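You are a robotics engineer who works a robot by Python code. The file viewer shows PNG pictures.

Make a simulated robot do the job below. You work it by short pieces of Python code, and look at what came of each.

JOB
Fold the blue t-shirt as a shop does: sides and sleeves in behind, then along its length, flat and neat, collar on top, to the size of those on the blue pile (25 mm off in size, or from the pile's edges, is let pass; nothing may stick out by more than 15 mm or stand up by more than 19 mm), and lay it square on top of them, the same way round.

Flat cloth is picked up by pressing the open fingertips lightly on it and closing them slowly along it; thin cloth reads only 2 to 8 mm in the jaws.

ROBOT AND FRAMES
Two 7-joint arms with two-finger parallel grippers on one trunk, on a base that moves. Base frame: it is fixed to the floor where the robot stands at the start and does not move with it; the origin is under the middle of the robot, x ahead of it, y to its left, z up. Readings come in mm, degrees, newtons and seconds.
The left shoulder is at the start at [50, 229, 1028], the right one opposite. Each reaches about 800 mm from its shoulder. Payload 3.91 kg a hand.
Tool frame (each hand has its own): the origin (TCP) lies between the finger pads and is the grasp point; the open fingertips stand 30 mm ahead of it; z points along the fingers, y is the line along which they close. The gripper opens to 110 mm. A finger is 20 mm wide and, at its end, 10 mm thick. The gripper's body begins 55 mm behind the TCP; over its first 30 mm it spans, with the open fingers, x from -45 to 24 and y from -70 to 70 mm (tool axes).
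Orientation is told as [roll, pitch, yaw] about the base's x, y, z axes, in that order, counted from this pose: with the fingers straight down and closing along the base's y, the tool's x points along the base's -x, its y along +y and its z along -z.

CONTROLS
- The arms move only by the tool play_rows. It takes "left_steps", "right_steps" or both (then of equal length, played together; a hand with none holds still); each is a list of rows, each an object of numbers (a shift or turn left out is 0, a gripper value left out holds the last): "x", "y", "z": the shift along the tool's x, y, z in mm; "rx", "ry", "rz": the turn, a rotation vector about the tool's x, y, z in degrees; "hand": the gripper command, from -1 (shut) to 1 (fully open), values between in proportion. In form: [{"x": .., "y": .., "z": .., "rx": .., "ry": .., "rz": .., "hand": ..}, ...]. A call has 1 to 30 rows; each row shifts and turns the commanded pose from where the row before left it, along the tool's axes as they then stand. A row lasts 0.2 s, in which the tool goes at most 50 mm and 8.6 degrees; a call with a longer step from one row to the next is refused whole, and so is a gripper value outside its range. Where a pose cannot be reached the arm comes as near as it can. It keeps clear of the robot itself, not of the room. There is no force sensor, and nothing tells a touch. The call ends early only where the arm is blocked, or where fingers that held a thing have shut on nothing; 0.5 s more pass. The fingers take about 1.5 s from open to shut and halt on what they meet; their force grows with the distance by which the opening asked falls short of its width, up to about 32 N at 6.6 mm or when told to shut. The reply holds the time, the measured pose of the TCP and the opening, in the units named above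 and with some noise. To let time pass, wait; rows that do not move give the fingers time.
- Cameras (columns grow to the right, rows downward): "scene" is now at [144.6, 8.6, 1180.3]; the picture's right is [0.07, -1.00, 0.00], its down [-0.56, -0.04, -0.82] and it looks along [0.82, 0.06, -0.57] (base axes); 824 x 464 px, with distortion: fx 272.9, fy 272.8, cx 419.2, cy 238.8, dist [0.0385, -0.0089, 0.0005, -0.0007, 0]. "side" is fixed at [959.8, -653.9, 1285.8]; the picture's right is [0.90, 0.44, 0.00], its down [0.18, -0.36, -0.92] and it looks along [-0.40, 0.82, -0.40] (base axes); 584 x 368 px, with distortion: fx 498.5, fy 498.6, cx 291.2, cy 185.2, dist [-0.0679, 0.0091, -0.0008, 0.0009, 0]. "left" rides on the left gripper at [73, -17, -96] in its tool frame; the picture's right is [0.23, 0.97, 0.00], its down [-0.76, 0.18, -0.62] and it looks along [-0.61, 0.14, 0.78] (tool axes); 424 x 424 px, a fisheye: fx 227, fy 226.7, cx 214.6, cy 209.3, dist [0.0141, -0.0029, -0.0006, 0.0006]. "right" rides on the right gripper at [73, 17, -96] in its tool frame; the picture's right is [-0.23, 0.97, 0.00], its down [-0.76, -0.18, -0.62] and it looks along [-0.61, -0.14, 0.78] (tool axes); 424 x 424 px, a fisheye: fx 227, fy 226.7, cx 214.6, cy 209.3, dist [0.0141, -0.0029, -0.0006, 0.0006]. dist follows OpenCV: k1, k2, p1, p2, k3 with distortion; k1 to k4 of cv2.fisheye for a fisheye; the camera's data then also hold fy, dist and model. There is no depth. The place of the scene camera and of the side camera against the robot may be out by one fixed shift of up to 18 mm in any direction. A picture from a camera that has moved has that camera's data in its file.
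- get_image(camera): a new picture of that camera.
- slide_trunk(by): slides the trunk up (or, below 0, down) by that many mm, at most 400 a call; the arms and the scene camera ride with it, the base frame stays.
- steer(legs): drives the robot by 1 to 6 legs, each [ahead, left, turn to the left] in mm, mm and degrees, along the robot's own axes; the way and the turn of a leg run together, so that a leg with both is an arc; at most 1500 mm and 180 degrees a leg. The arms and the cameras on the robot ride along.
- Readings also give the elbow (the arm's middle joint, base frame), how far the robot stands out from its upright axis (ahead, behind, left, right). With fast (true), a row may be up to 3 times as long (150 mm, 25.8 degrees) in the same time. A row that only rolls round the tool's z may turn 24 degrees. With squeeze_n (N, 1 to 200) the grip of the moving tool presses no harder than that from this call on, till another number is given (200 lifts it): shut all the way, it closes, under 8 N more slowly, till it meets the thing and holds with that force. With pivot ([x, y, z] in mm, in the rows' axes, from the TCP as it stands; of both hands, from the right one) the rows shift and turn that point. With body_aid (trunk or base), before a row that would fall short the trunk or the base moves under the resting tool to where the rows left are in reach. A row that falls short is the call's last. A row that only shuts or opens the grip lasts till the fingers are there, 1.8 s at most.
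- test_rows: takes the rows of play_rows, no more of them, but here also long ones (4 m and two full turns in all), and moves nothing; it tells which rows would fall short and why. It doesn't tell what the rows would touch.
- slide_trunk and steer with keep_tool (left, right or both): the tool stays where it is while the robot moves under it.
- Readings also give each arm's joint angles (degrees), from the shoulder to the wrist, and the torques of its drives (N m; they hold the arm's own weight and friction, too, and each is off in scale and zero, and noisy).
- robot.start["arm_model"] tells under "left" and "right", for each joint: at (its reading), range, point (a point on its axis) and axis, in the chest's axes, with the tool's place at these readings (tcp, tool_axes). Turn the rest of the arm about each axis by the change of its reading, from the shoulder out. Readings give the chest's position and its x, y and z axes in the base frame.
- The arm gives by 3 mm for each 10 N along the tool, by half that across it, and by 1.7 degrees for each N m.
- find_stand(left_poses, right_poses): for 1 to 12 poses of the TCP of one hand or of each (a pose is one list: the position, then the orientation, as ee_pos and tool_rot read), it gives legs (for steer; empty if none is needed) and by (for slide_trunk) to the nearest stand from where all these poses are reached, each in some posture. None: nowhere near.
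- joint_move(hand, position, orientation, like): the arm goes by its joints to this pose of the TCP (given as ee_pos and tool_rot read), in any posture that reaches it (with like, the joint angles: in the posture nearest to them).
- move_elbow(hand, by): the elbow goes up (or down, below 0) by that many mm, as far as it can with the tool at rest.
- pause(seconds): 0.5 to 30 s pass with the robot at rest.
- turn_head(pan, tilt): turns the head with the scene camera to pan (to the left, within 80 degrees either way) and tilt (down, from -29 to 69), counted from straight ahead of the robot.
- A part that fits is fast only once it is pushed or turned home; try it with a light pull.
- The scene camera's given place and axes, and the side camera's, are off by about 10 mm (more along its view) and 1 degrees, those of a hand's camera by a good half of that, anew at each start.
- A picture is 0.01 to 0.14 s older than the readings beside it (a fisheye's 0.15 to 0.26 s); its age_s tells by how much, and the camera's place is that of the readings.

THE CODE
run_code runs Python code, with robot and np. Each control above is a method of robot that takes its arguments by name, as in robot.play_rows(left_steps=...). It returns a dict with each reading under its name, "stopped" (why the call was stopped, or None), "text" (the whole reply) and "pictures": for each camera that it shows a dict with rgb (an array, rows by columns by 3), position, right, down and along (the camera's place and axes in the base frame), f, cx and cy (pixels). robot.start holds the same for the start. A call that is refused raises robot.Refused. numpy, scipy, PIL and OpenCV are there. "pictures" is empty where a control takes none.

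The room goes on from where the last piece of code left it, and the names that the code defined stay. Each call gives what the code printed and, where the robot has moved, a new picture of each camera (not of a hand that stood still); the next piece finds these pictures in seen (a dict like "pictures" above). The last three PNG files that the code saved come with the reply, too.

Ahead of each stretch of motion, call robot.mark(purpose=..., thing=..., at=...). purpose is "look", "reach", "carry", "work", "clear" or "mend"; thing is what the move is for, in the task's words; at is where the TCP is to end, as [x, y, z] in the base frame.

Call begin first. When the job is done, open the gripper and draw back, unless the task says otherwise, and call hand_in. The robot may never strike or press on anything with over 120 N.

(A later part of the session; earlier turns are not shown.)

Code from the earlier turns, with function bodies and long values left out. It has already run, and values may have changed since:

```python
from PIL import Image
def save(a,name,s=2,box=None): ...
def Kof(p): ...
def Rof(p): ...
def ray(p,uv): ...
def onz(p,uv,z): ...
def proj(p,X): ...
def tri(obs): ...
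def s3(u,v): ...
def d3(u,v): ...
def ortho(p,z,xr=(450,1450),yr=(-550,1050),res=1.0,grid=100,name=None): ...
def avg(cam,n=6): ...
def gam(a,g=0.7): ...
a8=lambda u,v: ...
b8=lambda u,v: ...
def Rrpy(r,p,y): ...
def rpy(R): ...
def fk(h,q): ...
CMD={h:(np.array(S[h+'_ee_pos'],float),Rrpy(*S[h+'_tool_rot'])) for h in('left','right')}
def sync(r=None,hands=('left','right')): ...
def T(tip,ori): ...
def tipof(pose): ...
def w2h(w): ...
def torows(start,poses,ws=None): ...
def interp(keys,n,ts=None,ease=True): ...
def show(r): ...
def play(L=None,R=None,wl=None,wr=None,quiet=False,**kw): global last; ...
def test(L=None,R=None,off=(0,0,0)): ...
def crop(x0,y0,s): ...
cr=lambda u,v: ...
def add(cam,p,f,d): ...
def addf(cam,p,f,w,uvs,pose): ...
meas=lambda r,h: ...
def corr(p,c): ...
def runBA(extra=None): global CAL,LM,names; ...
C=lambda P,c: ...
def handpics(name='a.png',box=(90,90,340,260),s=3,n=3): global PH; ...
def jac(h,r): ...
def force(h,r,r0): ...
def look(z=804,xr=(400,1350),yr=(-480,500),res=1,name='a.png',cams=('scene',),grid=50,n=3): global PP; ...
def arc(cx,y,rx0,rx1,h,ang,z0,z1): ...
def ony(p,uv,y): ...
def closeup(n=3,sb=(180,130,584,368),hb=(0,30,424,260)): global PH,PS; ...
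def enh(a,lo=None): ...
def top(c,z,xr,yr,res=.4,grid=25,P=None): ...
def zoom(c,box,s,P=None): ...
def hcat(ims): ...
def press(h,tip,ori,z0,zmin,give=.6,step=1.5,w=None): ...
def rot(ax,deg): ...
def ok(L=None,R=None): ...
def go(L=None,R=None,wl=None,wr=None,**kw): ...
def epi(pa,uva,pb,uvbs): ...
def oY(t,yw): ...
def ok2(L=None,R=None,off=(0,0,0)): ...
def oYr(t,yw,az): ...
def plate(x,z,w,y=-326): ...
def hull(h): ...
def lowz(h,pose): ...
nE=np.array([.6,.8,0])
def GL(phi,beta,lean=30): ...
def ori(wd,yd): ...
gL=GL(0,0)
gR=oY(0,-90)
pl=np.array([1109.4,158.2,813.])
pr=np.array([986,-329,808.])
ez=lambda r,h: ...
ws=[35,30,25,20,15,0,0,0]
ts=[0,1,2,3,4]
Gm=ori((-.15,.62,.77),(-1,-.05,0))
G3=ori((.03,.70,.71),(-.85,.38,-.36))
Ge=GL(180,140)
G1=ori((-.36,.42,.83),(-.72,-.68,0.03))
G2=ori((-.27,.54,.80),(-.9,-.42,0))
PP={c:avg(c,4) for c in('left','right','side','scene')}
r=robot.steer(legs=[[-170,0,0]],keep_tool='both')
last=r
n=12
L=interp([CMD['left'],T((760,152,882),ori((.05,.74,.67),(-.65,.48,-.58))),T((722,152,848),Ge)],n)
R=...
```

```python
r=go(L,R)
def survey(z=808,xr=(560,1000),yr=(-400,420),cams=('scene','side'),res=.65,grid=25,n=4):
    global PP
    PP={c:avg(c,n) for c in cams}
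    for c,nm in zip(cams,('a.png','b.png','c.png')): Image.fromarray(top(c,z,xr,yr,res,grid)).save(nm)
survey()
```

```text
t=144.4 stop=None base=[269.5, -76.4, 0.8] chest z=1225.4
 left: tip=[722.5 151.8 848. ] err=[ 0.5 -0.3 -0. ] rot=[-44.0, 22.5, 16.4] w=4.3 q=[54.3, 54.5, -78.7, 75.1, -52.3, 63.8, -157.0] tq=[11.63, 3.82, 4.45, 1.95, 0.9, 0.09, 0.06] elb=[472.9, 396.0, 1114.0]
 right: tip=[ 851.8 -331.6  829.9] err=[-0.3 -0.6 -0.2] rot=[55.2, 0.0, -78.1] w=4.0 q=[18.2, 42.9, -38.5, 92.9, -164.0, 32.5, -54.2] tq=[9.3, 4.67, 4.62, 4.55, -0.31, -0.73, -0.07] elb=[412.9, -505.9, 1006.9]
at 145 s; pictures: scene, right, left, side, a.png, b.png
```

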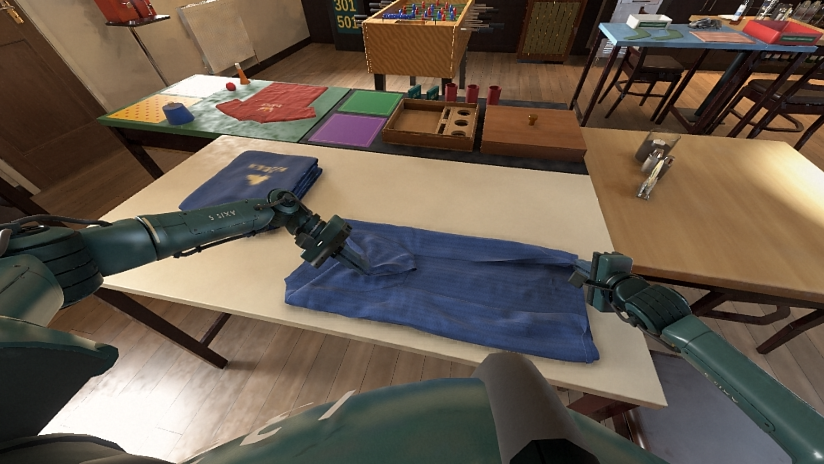

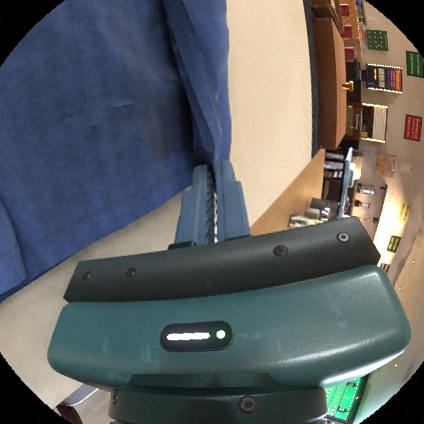

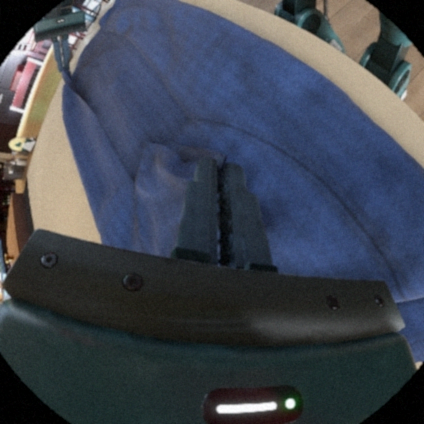

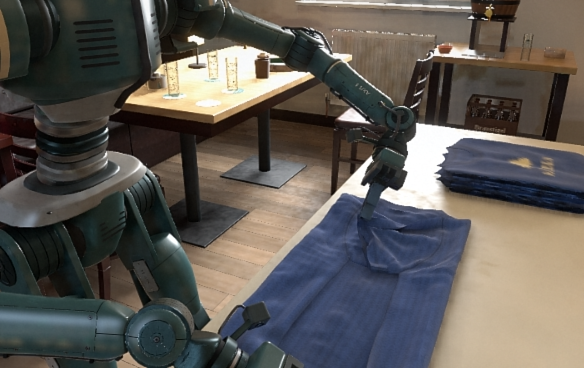

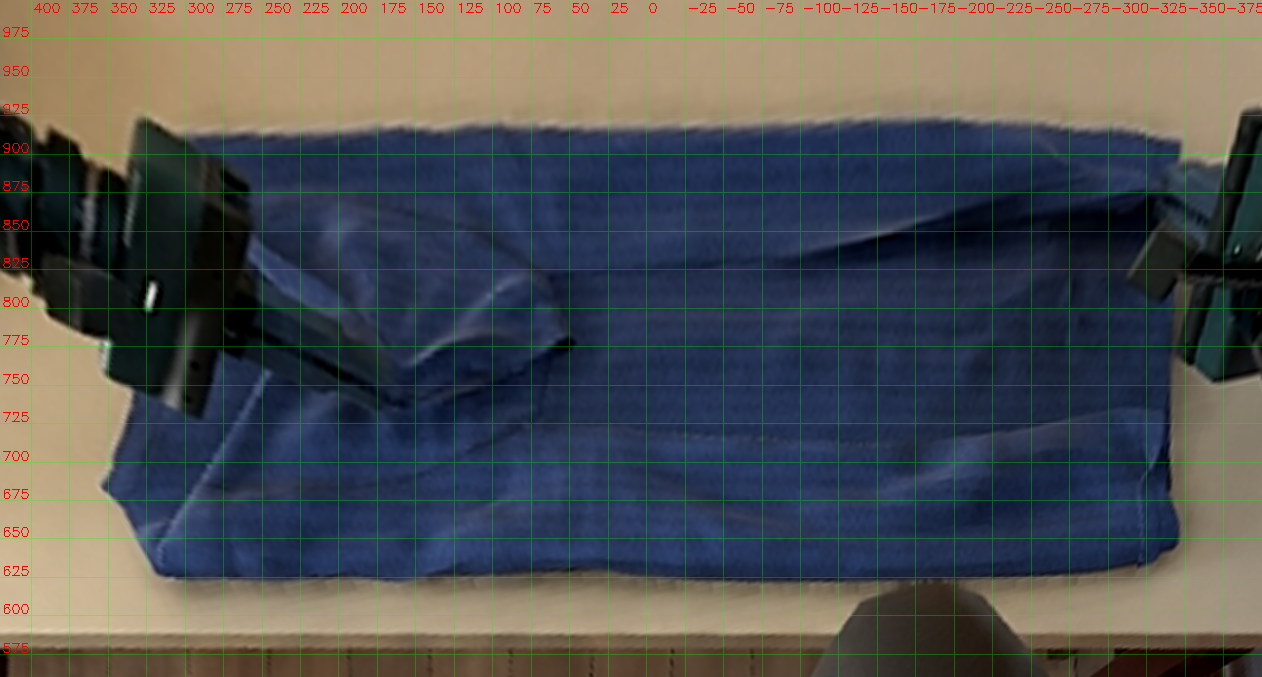

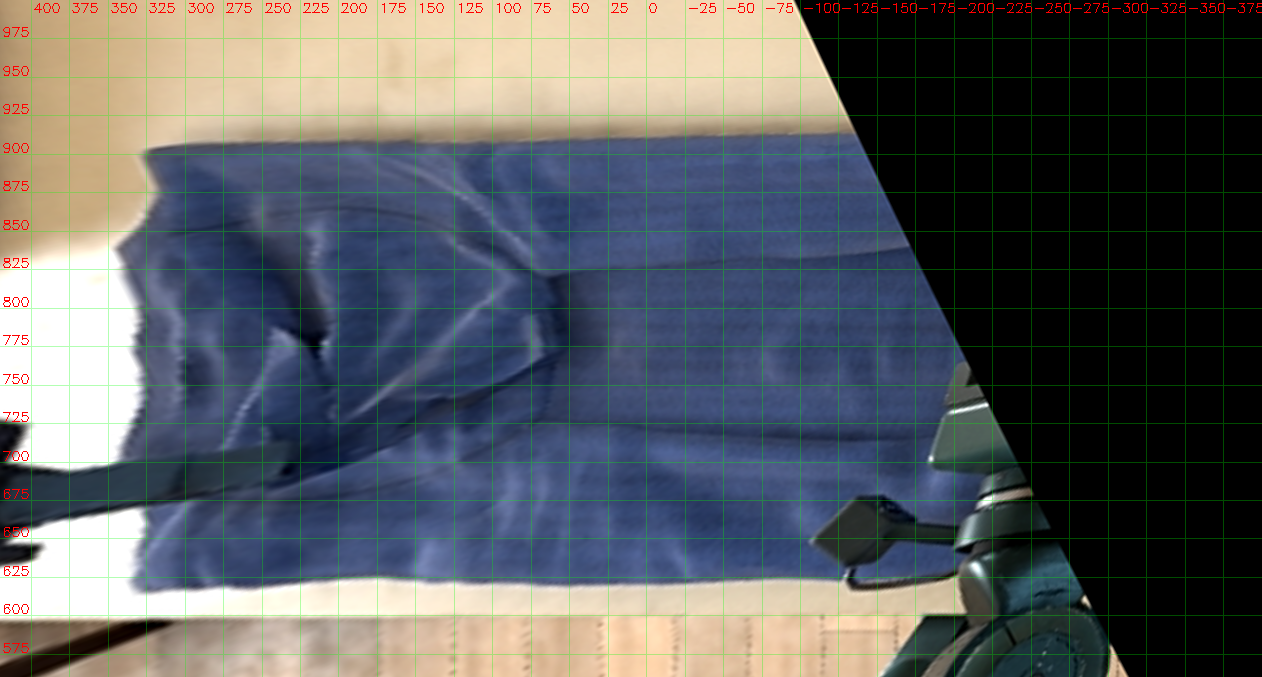

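```python
L=interp([CMD['left'],T((696,160,832),Ge)],5)
R=interp([CMD['right'],T((835,-335,826),oYr(-52,-90,12))],5)
r=go(L,R); survey()
```

```text
t=146.1 stop=None base=[269.5, -76.4, 0.8] chest z=1225.4
 left: tip=[696.6 160.6 832.3] err=[0.6 0.5 0.3] rot=[-44.0, 22.5, 16.5] w=4.3 q=[50.7, 57.8, -78.6, 78.7, -51.9, 61.2, -159.0] tq=[11.03, 4.53, 4.33, 2.27, 0.81, 0.17, 0.07] elb=[455.1, 406.0, 1113.0]
 right: tip=[ 835.1 -334.5  826.3] err=[0.1 0.5 0.3] rot=[52.0, 0.1, -78.1] w=4.0 q=[17.4, 45.2, -39.2, 95.9, -161.7, 35.7, -54.0] tq=[8.59, 4.96, 4.8, 4.71, -0.35, -0.67, -0.06] elb=[406.9, -516.0, 1013.0]
at 147 s; pictures: scene, right, left, side, a.png, b.png
```

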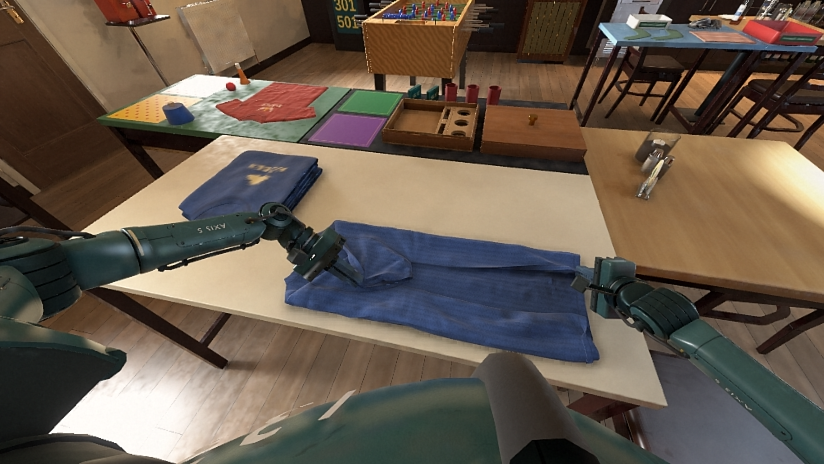

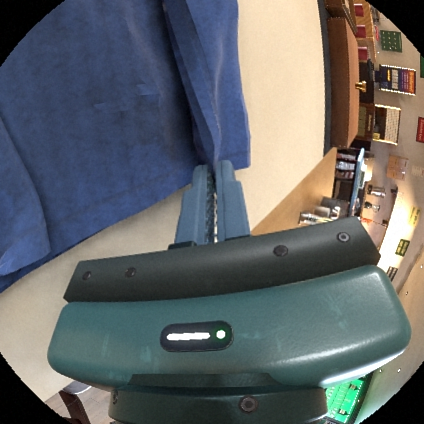

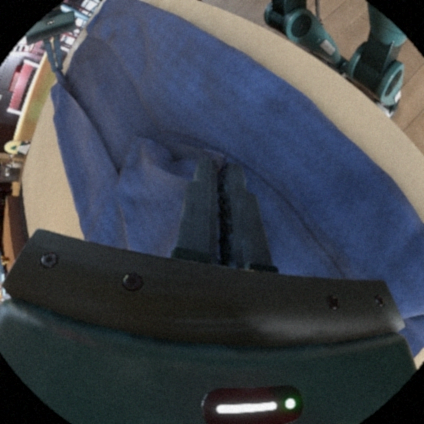

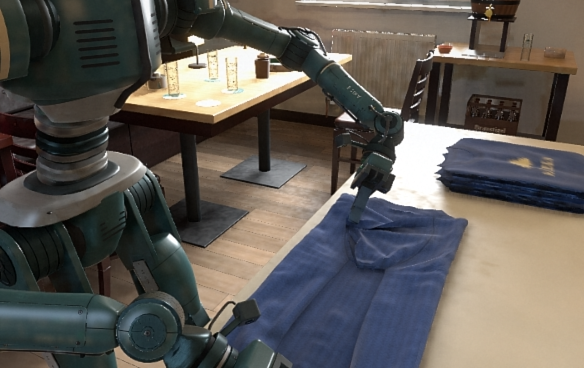

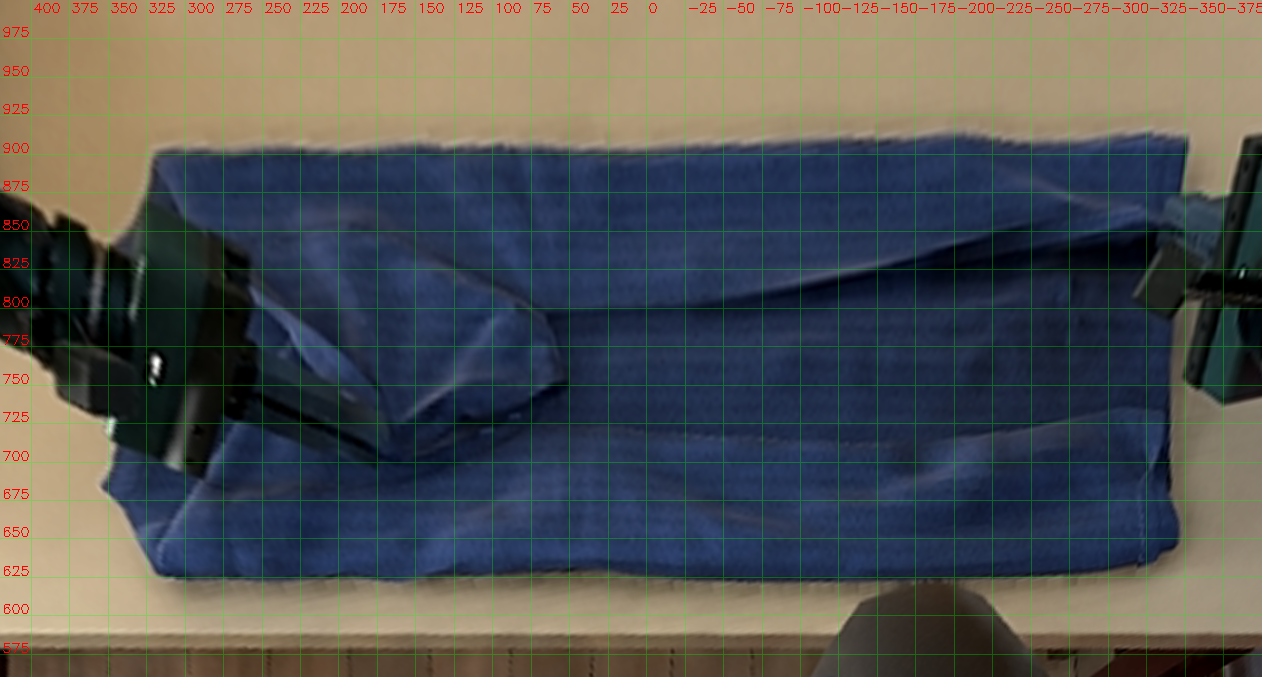

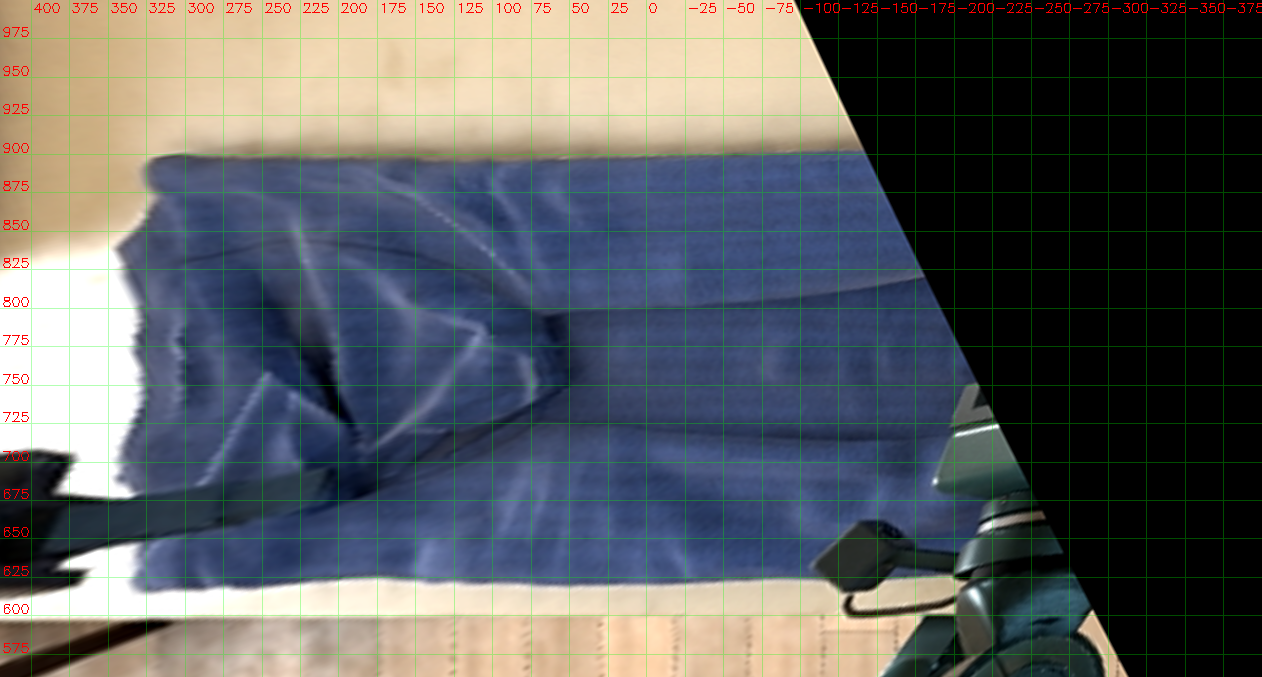

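```python
oRr=oYr(-52,-90,12)
L=[T((694,161,830),Ge),T((692,162,828),Ge),T((691,162,828),Ge)]
R=[T((830,-334,825),oRr),T((825,-333,824),oRr),T((822,-332,824),oRr)]
r=go(L,R,quiet=True)
robot.mark(purpose='clear',thing='blue t-shirt, far side',at=[660,230,910])
L=[CMD['left']]*2+interp([CMD['left'],T((668,196,838),Ge),T((655,225,890),ori((0,.5,.86),Ge[:,1]))],8,ease=False)
R=[CMD['right']]*2+interp([CMD['right'],T((780,-338,836),oYr(-46,-90,12)),T((765,-345,890),oYr(-20,-90,8))],8,ease=False)
ws=[18,22]+[24]*4+[30,36,40,40]
r=go(L,R,ws,ws); survey(cams=('scene','side','right'))
```

```text
t=151.0 stop=None base=[269.5, -76.4, 0.8] chest z=1225.4
 left: tip=[655.3 225.4 890.5] err=[0.3 0.3 0.6] rot=[-26.9, 13.8, 25.2] w=39.7 q=[57.6, 75.6, -78.8, 102.7, -72.0, 61.0, -136.5] tq=[8.97, 4.45, 4.63, 1.4, 0.45, -0.06, 0.09] elb=[393.8, 449.2, 1177.0]
 right: tip=[ 764.7 -345.   890.1] err=[-0.2 -0.1  0.1] rot=[19.9, 0.1, -82.1] w=40.0 q=[33.4, 50.5, -40.7, 107.3, -131.4, 82.0, -58.0] tq=[9.43, 5.38, 5.21, 3.69, -0.21, -0.34, -0.07] elb=[451.0, -535.1, 1061.0]
at 151 s; pictures: scene, right, left, side, a.png, b.png, c.png
```

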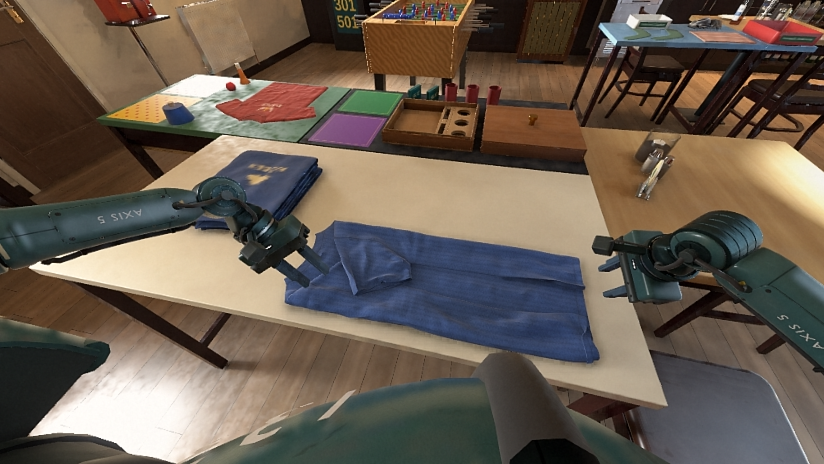

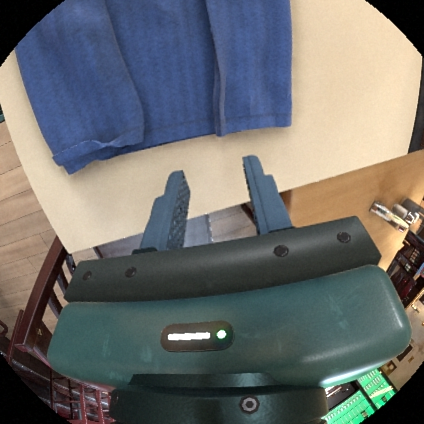

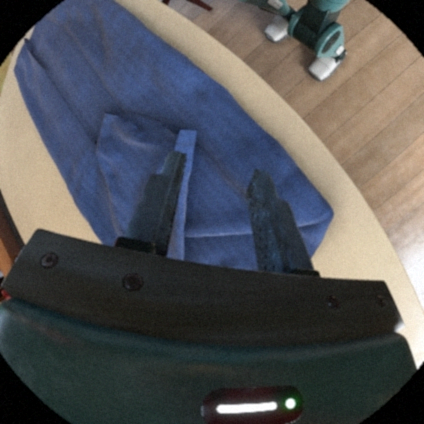

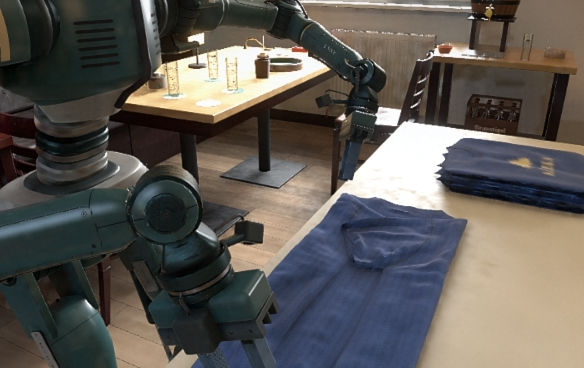

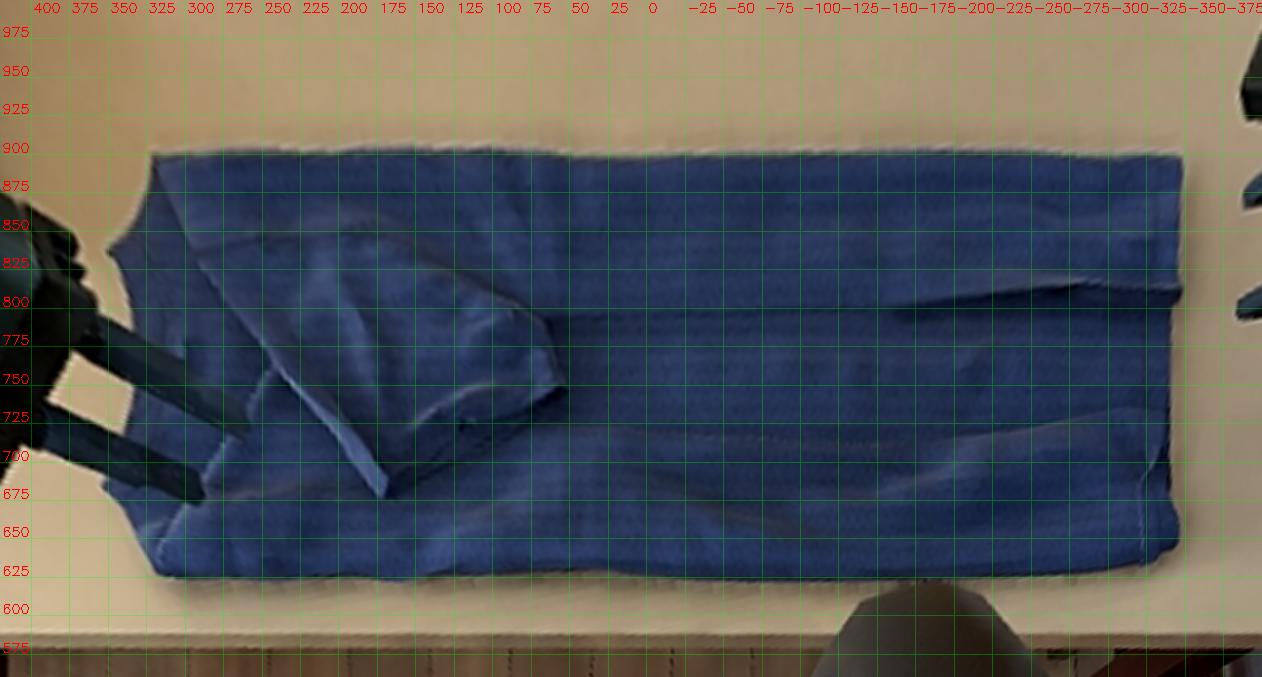

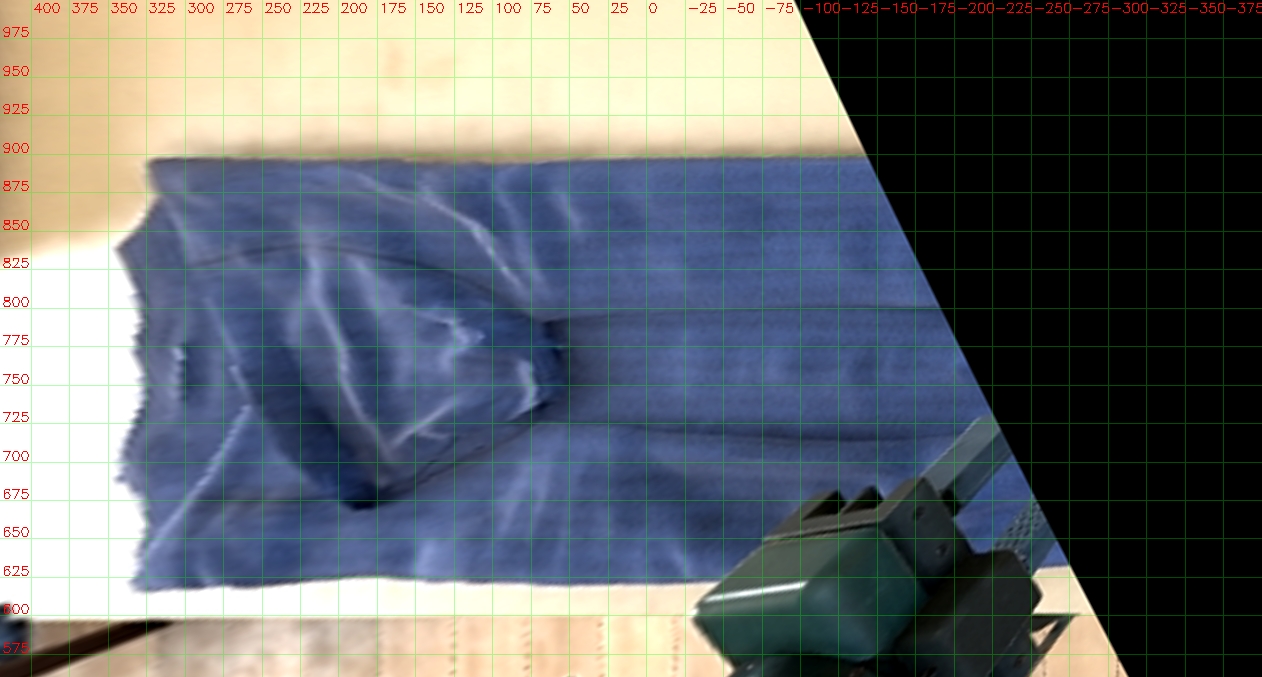

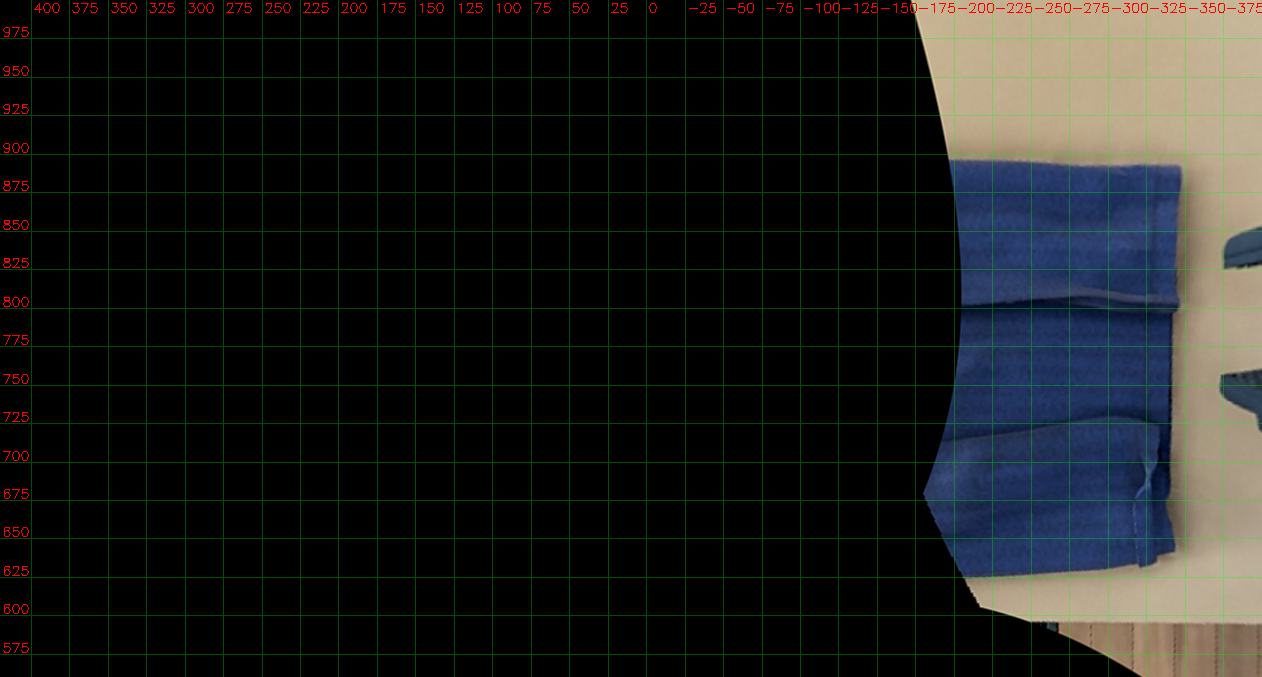

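```python
b0=np.array(last['robot x, y, heading'][:2]+[0.])
def oX(t,yw): return rot([1,0,0],t)@Rrpy(0,0,yw)
def rel(tip,o,base): return T(np.array(tip,float)-(np.array([base[0],base[1],0.])-b0),o)
def halfseq(x,yw,x0=370,ys=(-130,85,440),tend=-55):
    return [rel((x,-320,900),oX(0,yw),(x0,ys[0])),rel((x,-320,805),oX(0,yw),(x0,ys[0])),rel((x,-240,905),oX(5,yw),(x0,ys[0])),rel((x,-115,1010),oX(0,yw),(x0,ys[0])),
      rel((x,100,1010),oX(-10,yw),(x0,ys[2])),rel((x,180,1000),oX(-25,yw),(x0,ys[2])),rel((x,245,920),oX(-45,yw),(x0,ys[2])),rel((x,275,835),oX(tend,yw),(x0,ys[2])),rel((x,330,860),oX(-35,yw),(x0,ys[2])),rel((x,300,815),oX(0,yw),(x0,ys[2]))]
for yl,yr in((0,0),(0,-180),(180,-180),(180,0)):
    L=[T((655,100,950),oX(0,25+(yl-25)*.5))]+halfseq(668,yl); R=[T((765,-345,920),oX(0,-82+(yr+82)*.5))]+halfseq(865,yr)
    try: print(yl,yr,ok2(L,R)[1][:600])
    except robot.Refused as e: print(yl,yr,e)
```

```text
0 0 left hand would fall short: row 6, 7 (row 6: joint 2 at its end (1 is at the shoulder); short by 102.0 mm and 2.0 degrees; another posture of the arm reaches the last pose; with body_aid the robot looks for a place from which the rows are in reach)
0 -180 left hand would fall short: row 6, 7 (row 6: joint 2 at its end (1 is at the shoulder); short by 102.0 mm and 2.0 degrees; another posture of the arm reaches the last pose; with body_aid the robot looks for a place from which the rows are in reach)
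180 -180 left hand would fall short: row 6, 7 (row 6: joint 2 at its end (1 is at the shoulder); short by 102.0 mm and 2.0 degrees; another posture of the arm reaches the last pose; with body_aid the robot looks for a place from which the rows are in reach)
180 0 left hand would fall short: row 6, 7 (row 6: joint 2 at its end (1 is at the shoulder); short by 102.0 mm and 2.0 degrees; another posture of the arm reaches the last pose; with body_aid the robot looks for a place from which the rows are in reach)
at 151 s; pictures: scene, side
```

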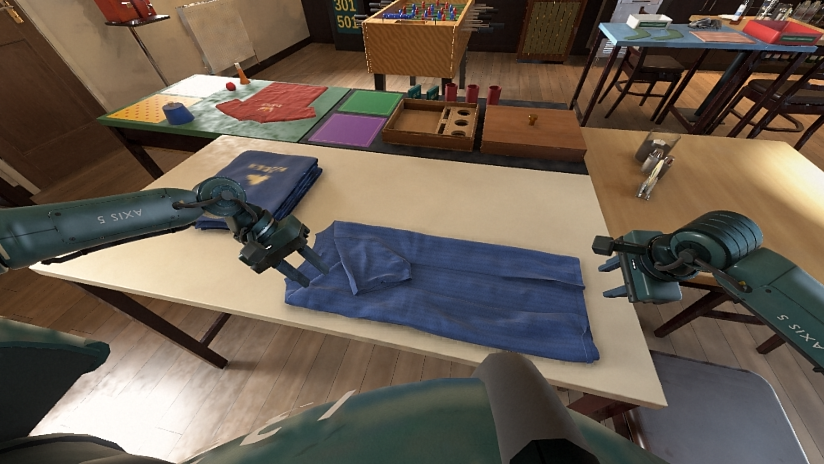

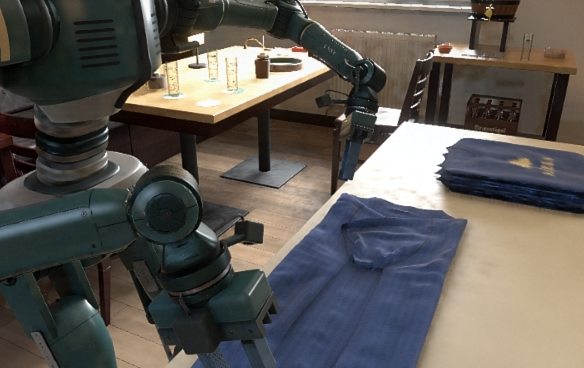

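```python
def halfseq(x,yw,A=(370,-130),B=(405,335),tend=-48):
    return [rel((x,-320,900),oX(0,yw),A),rel((x,-320,805),oX(0,yw),A),rel((x,-240,905),oX(5,yw),A),rel((x,-115,1010),oX(-5,yw),A),
      rel((x,120,1010),oX(-15,yw),B),rel((x,180,1000),oX(-28,yw),B),rel((x,245,920),oX(-40,yw),B),rel((x,275,835),oX(tend,yw),B),rel((x,315,860),oX(-35,yw),B),rel((x,300,815),oX(0,yw),B)]
for B in((405,335),(400,360),(390,380)):
  for yl,yr in((0,0),(180,-180),(0,-180)):
    L=[T((655,100,950),oX(0,25+(yl-25)*.5))]+halfseq(668,yl,B=B); R=[T((765,-345,920),oX(0,-82+(yr+82)*.5))]+halfseq(865,yr,B=B)
    print(B,yl,yr,[x[:130] for x in ok2(L,R)[1].split('\n')])
```

```text
(405, 335) 0 0 ['every row is in reach']
(405, 335) 180 -180 ['every row is in reach']
(405, 335) 0 -180 ['every row is in reach']
(400, 360) 0 0 ['every row is in reach']
(400, 360) 180 -180 ['every row is in reach']
(400, 360) 0 -180 ['every row is in reach']
(390, 380) 0 0 ['every row is in reach']
(390, 380) 180 -180 ['every row is in reach']
(390, 380) 0 -180 ['every row is in reach']
at 151 s; pictures: scene, side
```

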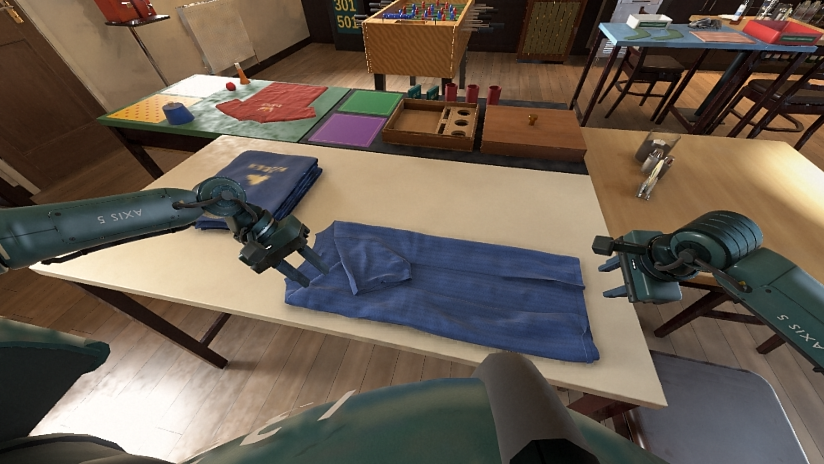

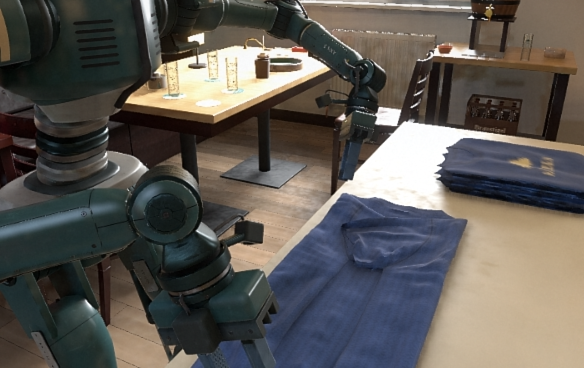

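```python
B=(400,355)
def xfer(x,yw,sgn):
    # from the collar pinch to the pile, as poses relative to the base
    c=np.array([760,300.]); out=[]
    for a,tip,t,base in((0,(760,270,950),0,B),(0,(760,200,1150),0,B),(-45,(830,330,1230),0,B),(-90,(900,380,1230),0,B)):
        d=rot([0,0,1],a)@np.array([x-760,0,0]); out.append(rel(np.array(tip)+d,rot([0,0,1],a)@oX(t,yw),base))
    for tip,t in(((1130,610,1200),-25),((950,610,1000),-35),((830,610,890),-55)):
        d=rot([0,0,1],-90)@np.array([x-760,0,0]); out.append(rel(np.array(tip)+d,rot([0,1,0],t)@Rrpy(0,0,yw-90),(400,610) if tip[0]>1000 else (300,610)))
    return out
for yl,yr in((180,0),(180,-180),(0,0)):
    L=[T((655,100,950),oX(0,25+(yl-25)*.5))]+halfseq(654,yl,B=B)+xfer(654,yl,1); R=[T((765,-345,920),oX(0,-82+(yr+82)*.5))]+halfseq(872,yr,B=B)+xfer(872,yr,-1)
    try: print(yl,yr,[x[:260] for x in ok2(L,R)[1].split('\n')])
    except robot.Refused as e:
        print(e); print(yl,yr,[x[:260] for x in ok2(L[:1]+L[2:3]+L[8:],R[:1]+R[2:3]+R[8:])[1].split('\n')])
```

```text
180 0 ['left hand would fall short: row 16 (row 16: the arm is stretched; short by 32.0 mm and 4.0 degrees; another posture of the arm reaches the last pose; with body_aid the robot looks for a place from which the rows are in reach)', 'right hand would fall short: row 16 (row 16: joint 4 at its end (1 is at the shoulder); short by 19.0 mm and 2.0 degrees; another posture of the arm reaches the last pose; with body_aid the robot looks for a place from which the rows are in reach)']
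180 -180 ['left hand would fall short: row 16 (row 16: the arm is stretched; short by 32.0 mm and 4.0 degrees; another posture of the arm reaches the last pose; with body_aid the robot looks for a place from which the rows are in reach)', 'right hand would fall short: row 16, 18 (row 16: the arm is stretched; short by 18.0 mm and 2.0 degrees; another posture of the arm reaches the last pose; with body_aid the robot looks for a place from which the rows are in reach)']
0 0 ['left hand would fall short: row 15, 16, 17, 18 (row 15: joint 6, 7 at its end (1 is at the shoulder); short by 92.0 mm and 24.0 degrees; another posture of the arm reaches the last pose; with body_aid the robot looks for a place from which the rows are in reac', 'right hand would fall short: row 16 (row 16: joint 4 at its end (1 is at the shoulder); short by 19.0 mm and 2.0 degrees; another posture of the arm reaches the last pose; with body_aid the robot looks for a place from which the rows are in reach)']
at 151 s; pictures: scene, side
```

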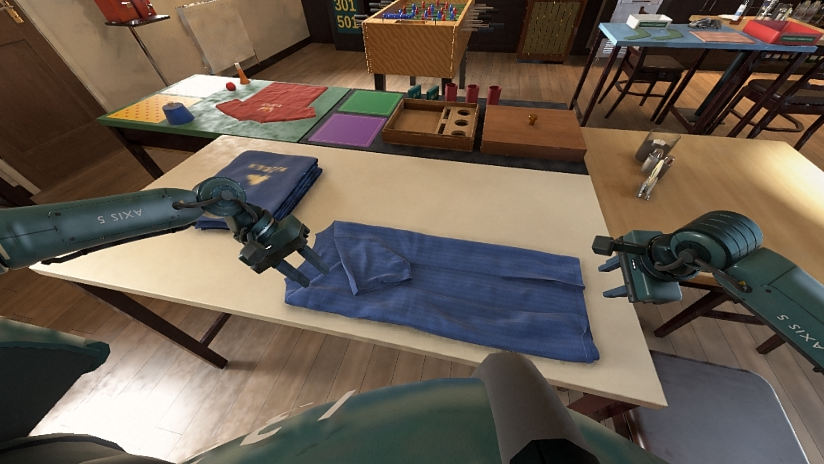

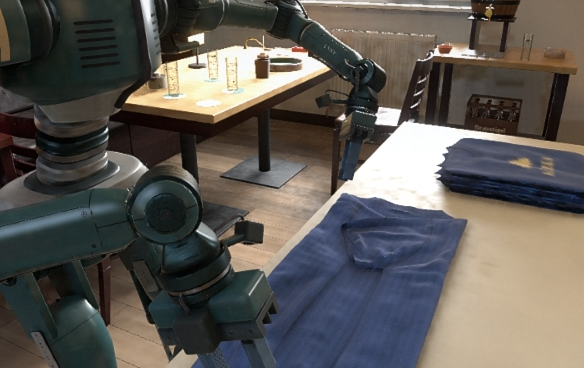

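```python
robot.mark(purpose='reach',thing='blue t-shirt, hem corners',at=[872,-322,835])
def steer_to(x,y,hd=0,keep=None):
    global last
    bx,by,bh=last['robot x, y, heading']; d=rot([0,0,1],-bh)@np.array([x-bx,y-by,0])
    kw={'keep_tool':keep} if keep else {}
    r=robot.steer(legs=[[float(d[0]),float(d[1]),float(hd-bh)]],**kw); last=r
    if r['stopped'] or 'short' in r['text']: print('STEER:',r['text'][-200:])
    show(r); sync(); return r
r=steer_to(365,-125)
n=22
L=interp([CMD['left'],T((720,-60,915),oX(-8,105)),T((655,-315,860),oX(0,180))],n,ease=False)
R=interp([CMD['right'],T((872,-322,860),oX(0,0))],14); R+=[R[-1]]*(n-14)
r=go(L,R,[54]*n,[50]*n)
PP={c:avg(c,4) for c in('left','right','scene')}
Image.fromarray(hcat([top('left',810,(600,780),(-400,-220),.3,20),top('right',810,(770,950),(-400,-220),.3,20)])).save('a.png')
```

```text
t=152.4 stop=None base=[366.1, -125.2, -0.4] chest z=1225.4
 left: tip=[755.8 170.3 889.8] err=[ 1.01e+02 -5.48e+01 -1.00e-01] rot=[-27.0, 13.7, 24.2] w=39.7 q=[57.6, 75.6, -78.8, 102.5, -71.9, 60.8, -136.9] tq=[8.33, 4.46, 4.62, 1.86, 0.54, -0.11, 0.08] elb=[498.0, 397.9, 1176.9]
 right: tip=[ 856.2 -402.4  889.7] err=[ 91.2 -57.3  -0.3] rot=[20.0, 0.1, -83.0] w=40.0 q=[33.3, 50.5, -40.7, 107.3, -131.5, 81.8, -57.9] tq=[9.58, 4.96, 5.02, 3.42, -0.1, -0.31, -0.12] elb=[539.1, -587.1, 1060.1]
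t=157.3 stop=None base=[366.5, -125.4, -0.4] chest z=1225.3
 left: tip=[ 654.2 -315.1  861.2] err=[-0.8 -0.2  1.2] rot=[-0.2, 0.0, -179.7] w=53.6 q=[55.2, -18.6, -86.4, 76.7, -125.7, 96.1, 92.7] tq=[10.45, -4.45, 3.77, 4.28, -0.14, -0.13, 0.02] elb=[651.1, -15.8, 1061.9]
 right: tip=[ 872.3 -322.   860.4] err=[0.2 0.1 0.4] rot=[-0.1, -0.2, -0.1] w=50.2 q=[55.2, 33.4, -63.2, 83.5, -119.1, 92.0, -137.3] tq=[13.11, 1.61, 5.02, 3.14, 0.09, -0.05, -0.12] elb=[639.0, -511.9, 1078.8]
at 157 s; pictures: scene, right, left, side, a.png
```

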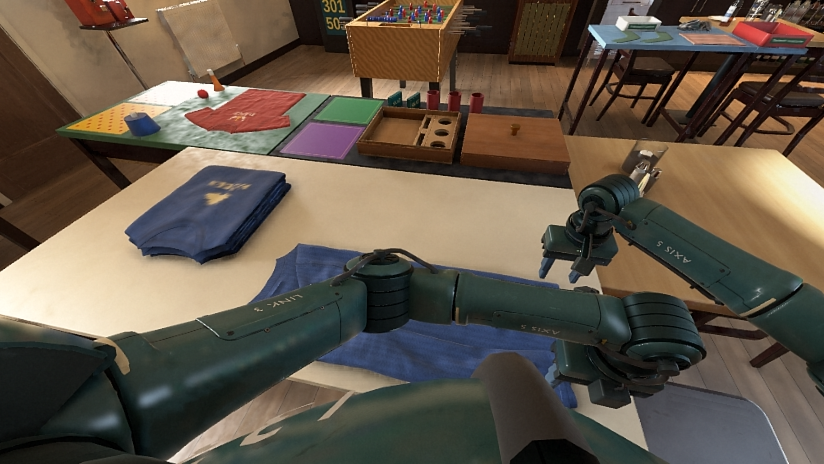

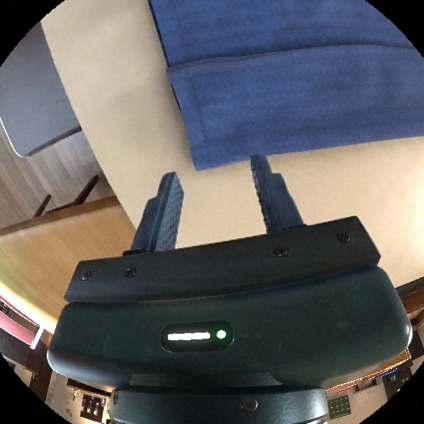

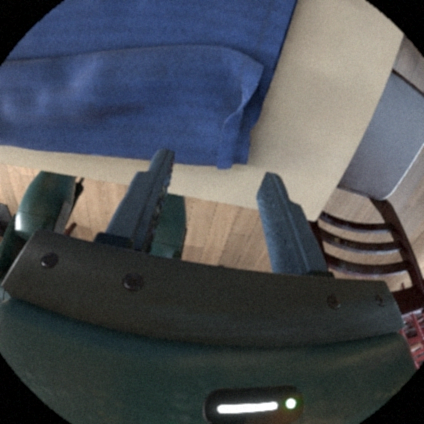

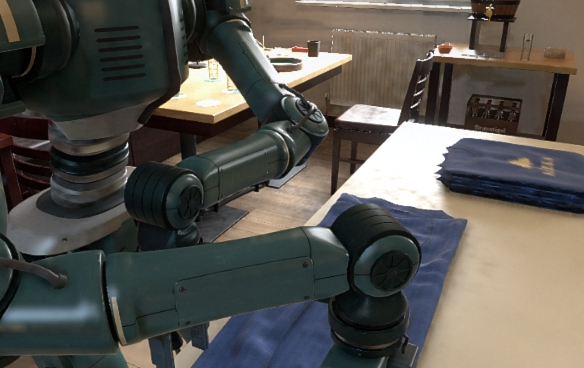

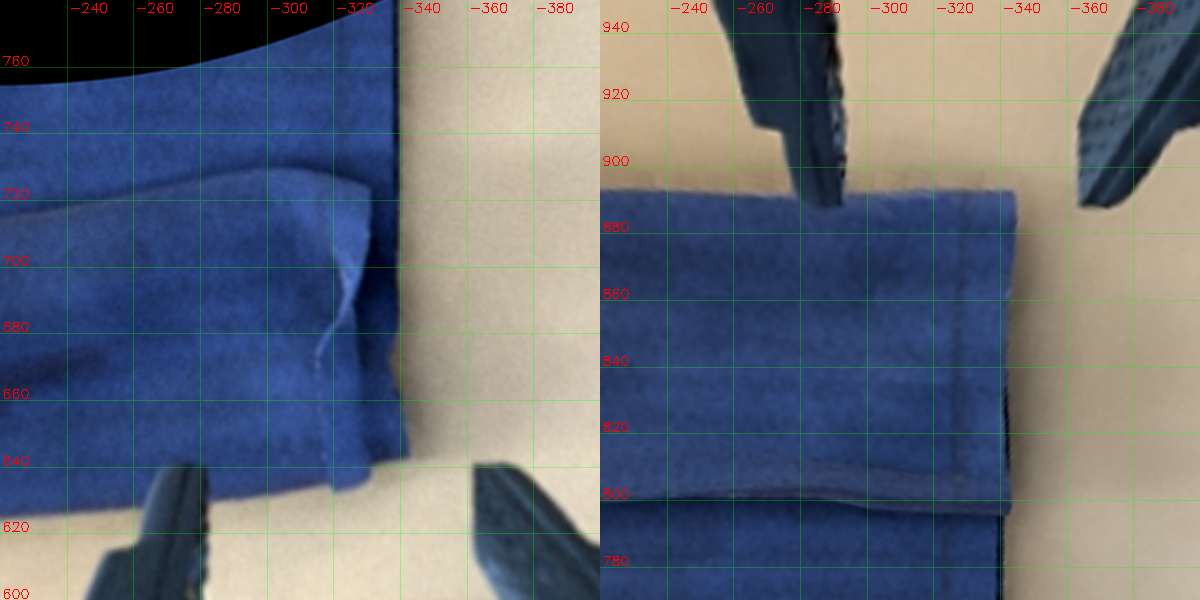

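```python
gL=oX(5,180); gR=oX(5,0)
pl=np.array([656,-318.5,809.]); pr=np.array([873,-323,809.])
r=go(interp([CMD['left'],T(pl,gL)],5),interp([CMD['right'],T(pr,gR)],5),quiet=True)
def touch(pl,pr,gL,gR,steps=(3,1.6,1.6,1.6),give=.75):
    e0={h:ez(last,h) for h in('left','right')}; print(e0); done={'left':False,'right':False}
    for st in steps:
        if not done['left']: pl[2]-=st
        if not done['right']: pr[2]-=st
        r=play([T(pl,gL)],[T(pr,gR)],quiet=True)
        print(round(pl[2],1),round(ez(r,'left')-e0['left'],2),round(pr[2],1),round(ez(r,'right')-e0['right'],2))
        for h in done: done[h]=done[h] or ez(r,h)-e0[h]>give
        if all(done.values()): break
touch(pl,pr,gL,gR)
handpics(s=4,box=(120,90,320,240))
```

```text
NOT OK left hand would fall short: row 3, 4, 5 (row 3: the arm would meet the robot's body; short by 6.0 mm and 1.0 degrees; the last pose is in reach with the trunk moved by -50.0 mm; with body_aid the robot looks for a place from which the rows are in reach)
Traceback (most recent call last):
  File "code72", line 4, in <module>
    r=go(interp([CMD['left'],T(pl,gL)],5),interp([CMD['right'],T(pr,gR)],5),quiet=True)
  File "code34", line 15, in go
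    if not ok(L,R): raise RuntimeError('unreachable')
                    ^^^^^^^^^^^^^^^^^^^^^^^^^^^^^^^^^
RuntimeError: unreachable
at 157 s; pictures: scene, side
```

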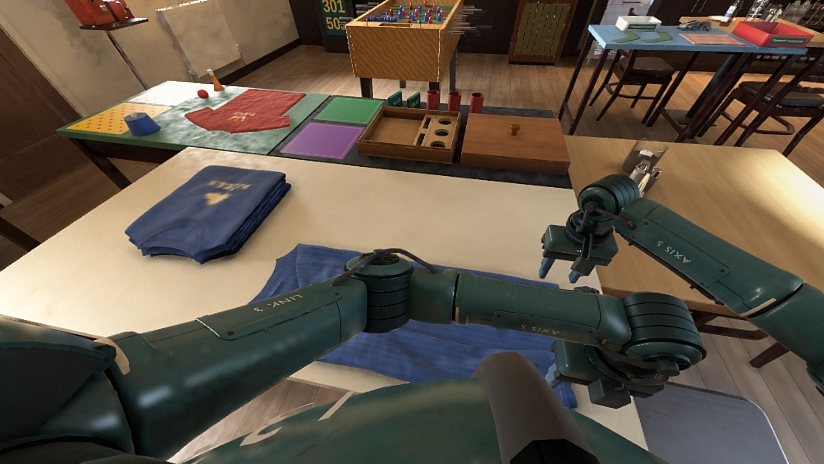

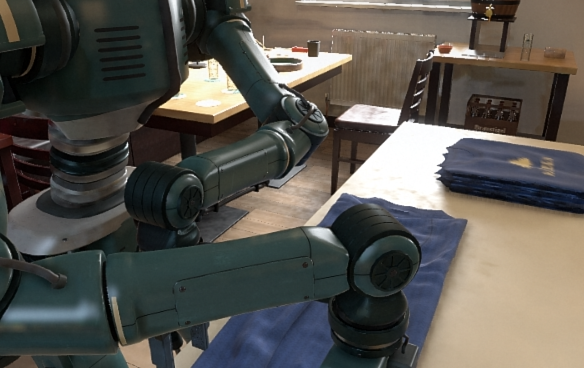

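```python
r=robot.move_elbow(hand='left',by=140); r=robot.move_elbow(hand='right',by=130); last=r; show(r); sync()
def touch(pl,pr,gL,gR,steps=(3,1.6,1.6,1.6),give=.75):
    e0={h:ez(last,h) for h in('left','right')}; print(e0); done={'left':False,'right':False}
    for st in steps:
        if not done['left']: pl[2]-=st
        if not done['right']: pr[2]-=st
        r=play([T(pl,gL)],[T(pr,gR)],quiet=True)
        print(round(pl[2],1),round(ez(r,'left')-e0['left'],2),round(pr[2],1),round(ez(r,'right')-e0['right'],2))
        for h in done: done[h]=done[h] or ez(r,h)-e0[h]>give
        if all(done.values()): break
r=go(interp([CMD['left'],T(pl,gL)],5),interp([CMD['right'],T(pr,gR)],5))
touch(pl,pr,gL,gR)
handpics(s=4,box=(120,90,320,240))
```

```text
t=160.3 stop=None base=[366.5, -125.4, -0.4] chest z=1224.2
 left: tip=[ 654.9 -314.7  860.7] err=[-0.   0.4  0.7] rot=[0.2, -0.1, 179.7] w=53.6 q=[84.4, -22.9, -112.8, 77.1, -90.5, 68.6, 101.0] tq=[11.42, -0.25, 4.43, 0.52, -0.02, -0.03, 0.07] elb=[690.1, -36.0, 1189.1]
 right: tip=[ 872.7 -321.7  860.4] err=[0.6 0.2 0.4] rot=[0.1, -0.1, -0.1] w=50.2 q=[88.5, 34.0, -114.7, 83.5, -88.2, 64.4, -130.6] tq=[13.72, 0.2, 5.3, 0.14, 0.02, 0.1, -0.15] elb=[680.0, -514.1, 1209.2]
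NOT OK left hand would fall short: row 4, 5 (row 4: the arm would meet the robot's body; short by 4.0 mm and 0.0 degrees; the last pose is in reach with the trunk moved by -50.0 mm; with body_aid the robot looks for a place from which the rows are in reach)
Traceback (most recent call last):
  File "code73", line 12, in <module>
    r=go(interp([CMD['left'],T(pl,gL)],5),interp([CMD['right'],T(pr,gR)],5))
  File "code34", line 15, in go
    if not ok(L,R): raise RuntimeError('unreachable')
                    ^^^^^^^^^^^^^^^^^^^^^^^^^^^^^^^^^
RuntimeError: unreachable
at 160 s; pictures: scene, side
```

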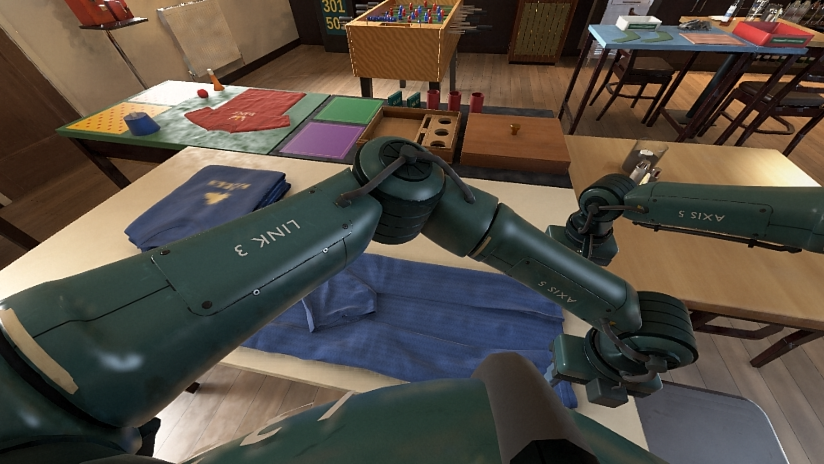

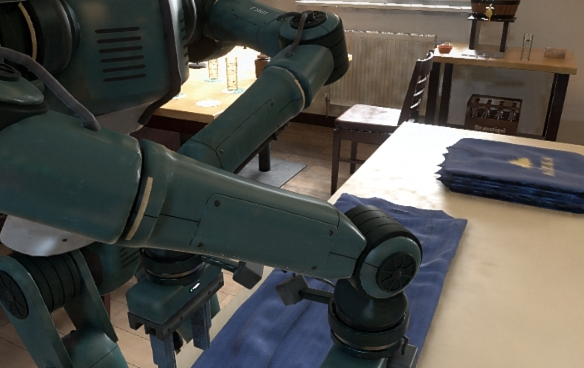

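```python
for dz in(-40,-70):
    g,t=ok2([T(pl+[0,0,20],gL),T(pl-[0,0,7],gL)],[T(pr+[0,0,20],gR),T(pr-[0,0,7],gR)],(0,0,dz)); print(dz,t[:200])
    if g: break
if g:
    r=robot.slide_trunk(by=dz,**({} if dz>-45 else {'keep_tool':'both'})); last=r; sync()
    r=go(interp([CMD['left'],T(pl,gL)],4),interp([CMD['right'],T(pr,gR)],4))
    touch(pl,pr,gL,gR)
    handpics(s=4,box=(120,90,320,240))
```

```text
-40 left hand would fall short: row 2 (row 2: the arm would meet the robot's body; short by 9.0 mm and 0.0 degrees; the last pose is in reach with the trunk moved by -50.0 mm; with body_aid the robot look
-70 every row is in reach
t=163.2 stop=None base=[366.5, -125.4, -0.4] chest z=1155.5
 left: tip=[ 655.3 -318.3  808.5] err=[-0.6  0.2 -0.5] rot=[-5.0, -0.1, -179.8] w=53.6 q=[70.4, -23.3, -97.5, 71.8, -106.5, 89.9, 97.4] tq=[11.34, -2.43, 4.09, 2.48, -0.05, -0.04, 0.1] elb=[673.9, -39.1, 1060.1]
 right: tip=[ 873.  -323.1  808.9] err=[ 0.  -0.1 -0.1] rot=[4.9, 0.0, -0.1] w=50.2 q=[89.1, 37.7, -112.3, 85.0, -85.0, 63.6, -134.3] tq=[13.97, -0.64, 5.41, 0.04, 0.17, -0.01, -0.07] elb=[670.1, -531.0, 1143.9]
{'left': np.float64(-0.4858409427523611), 'right': np.float64(-0.08584094275238385)}
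806.0 0.0 806.0 0.3
804.4 0.1 804.4 0.2
802.8 1.6 802.8 1.8
at 165 s; pictures: scene, right, left, side, a.png
```

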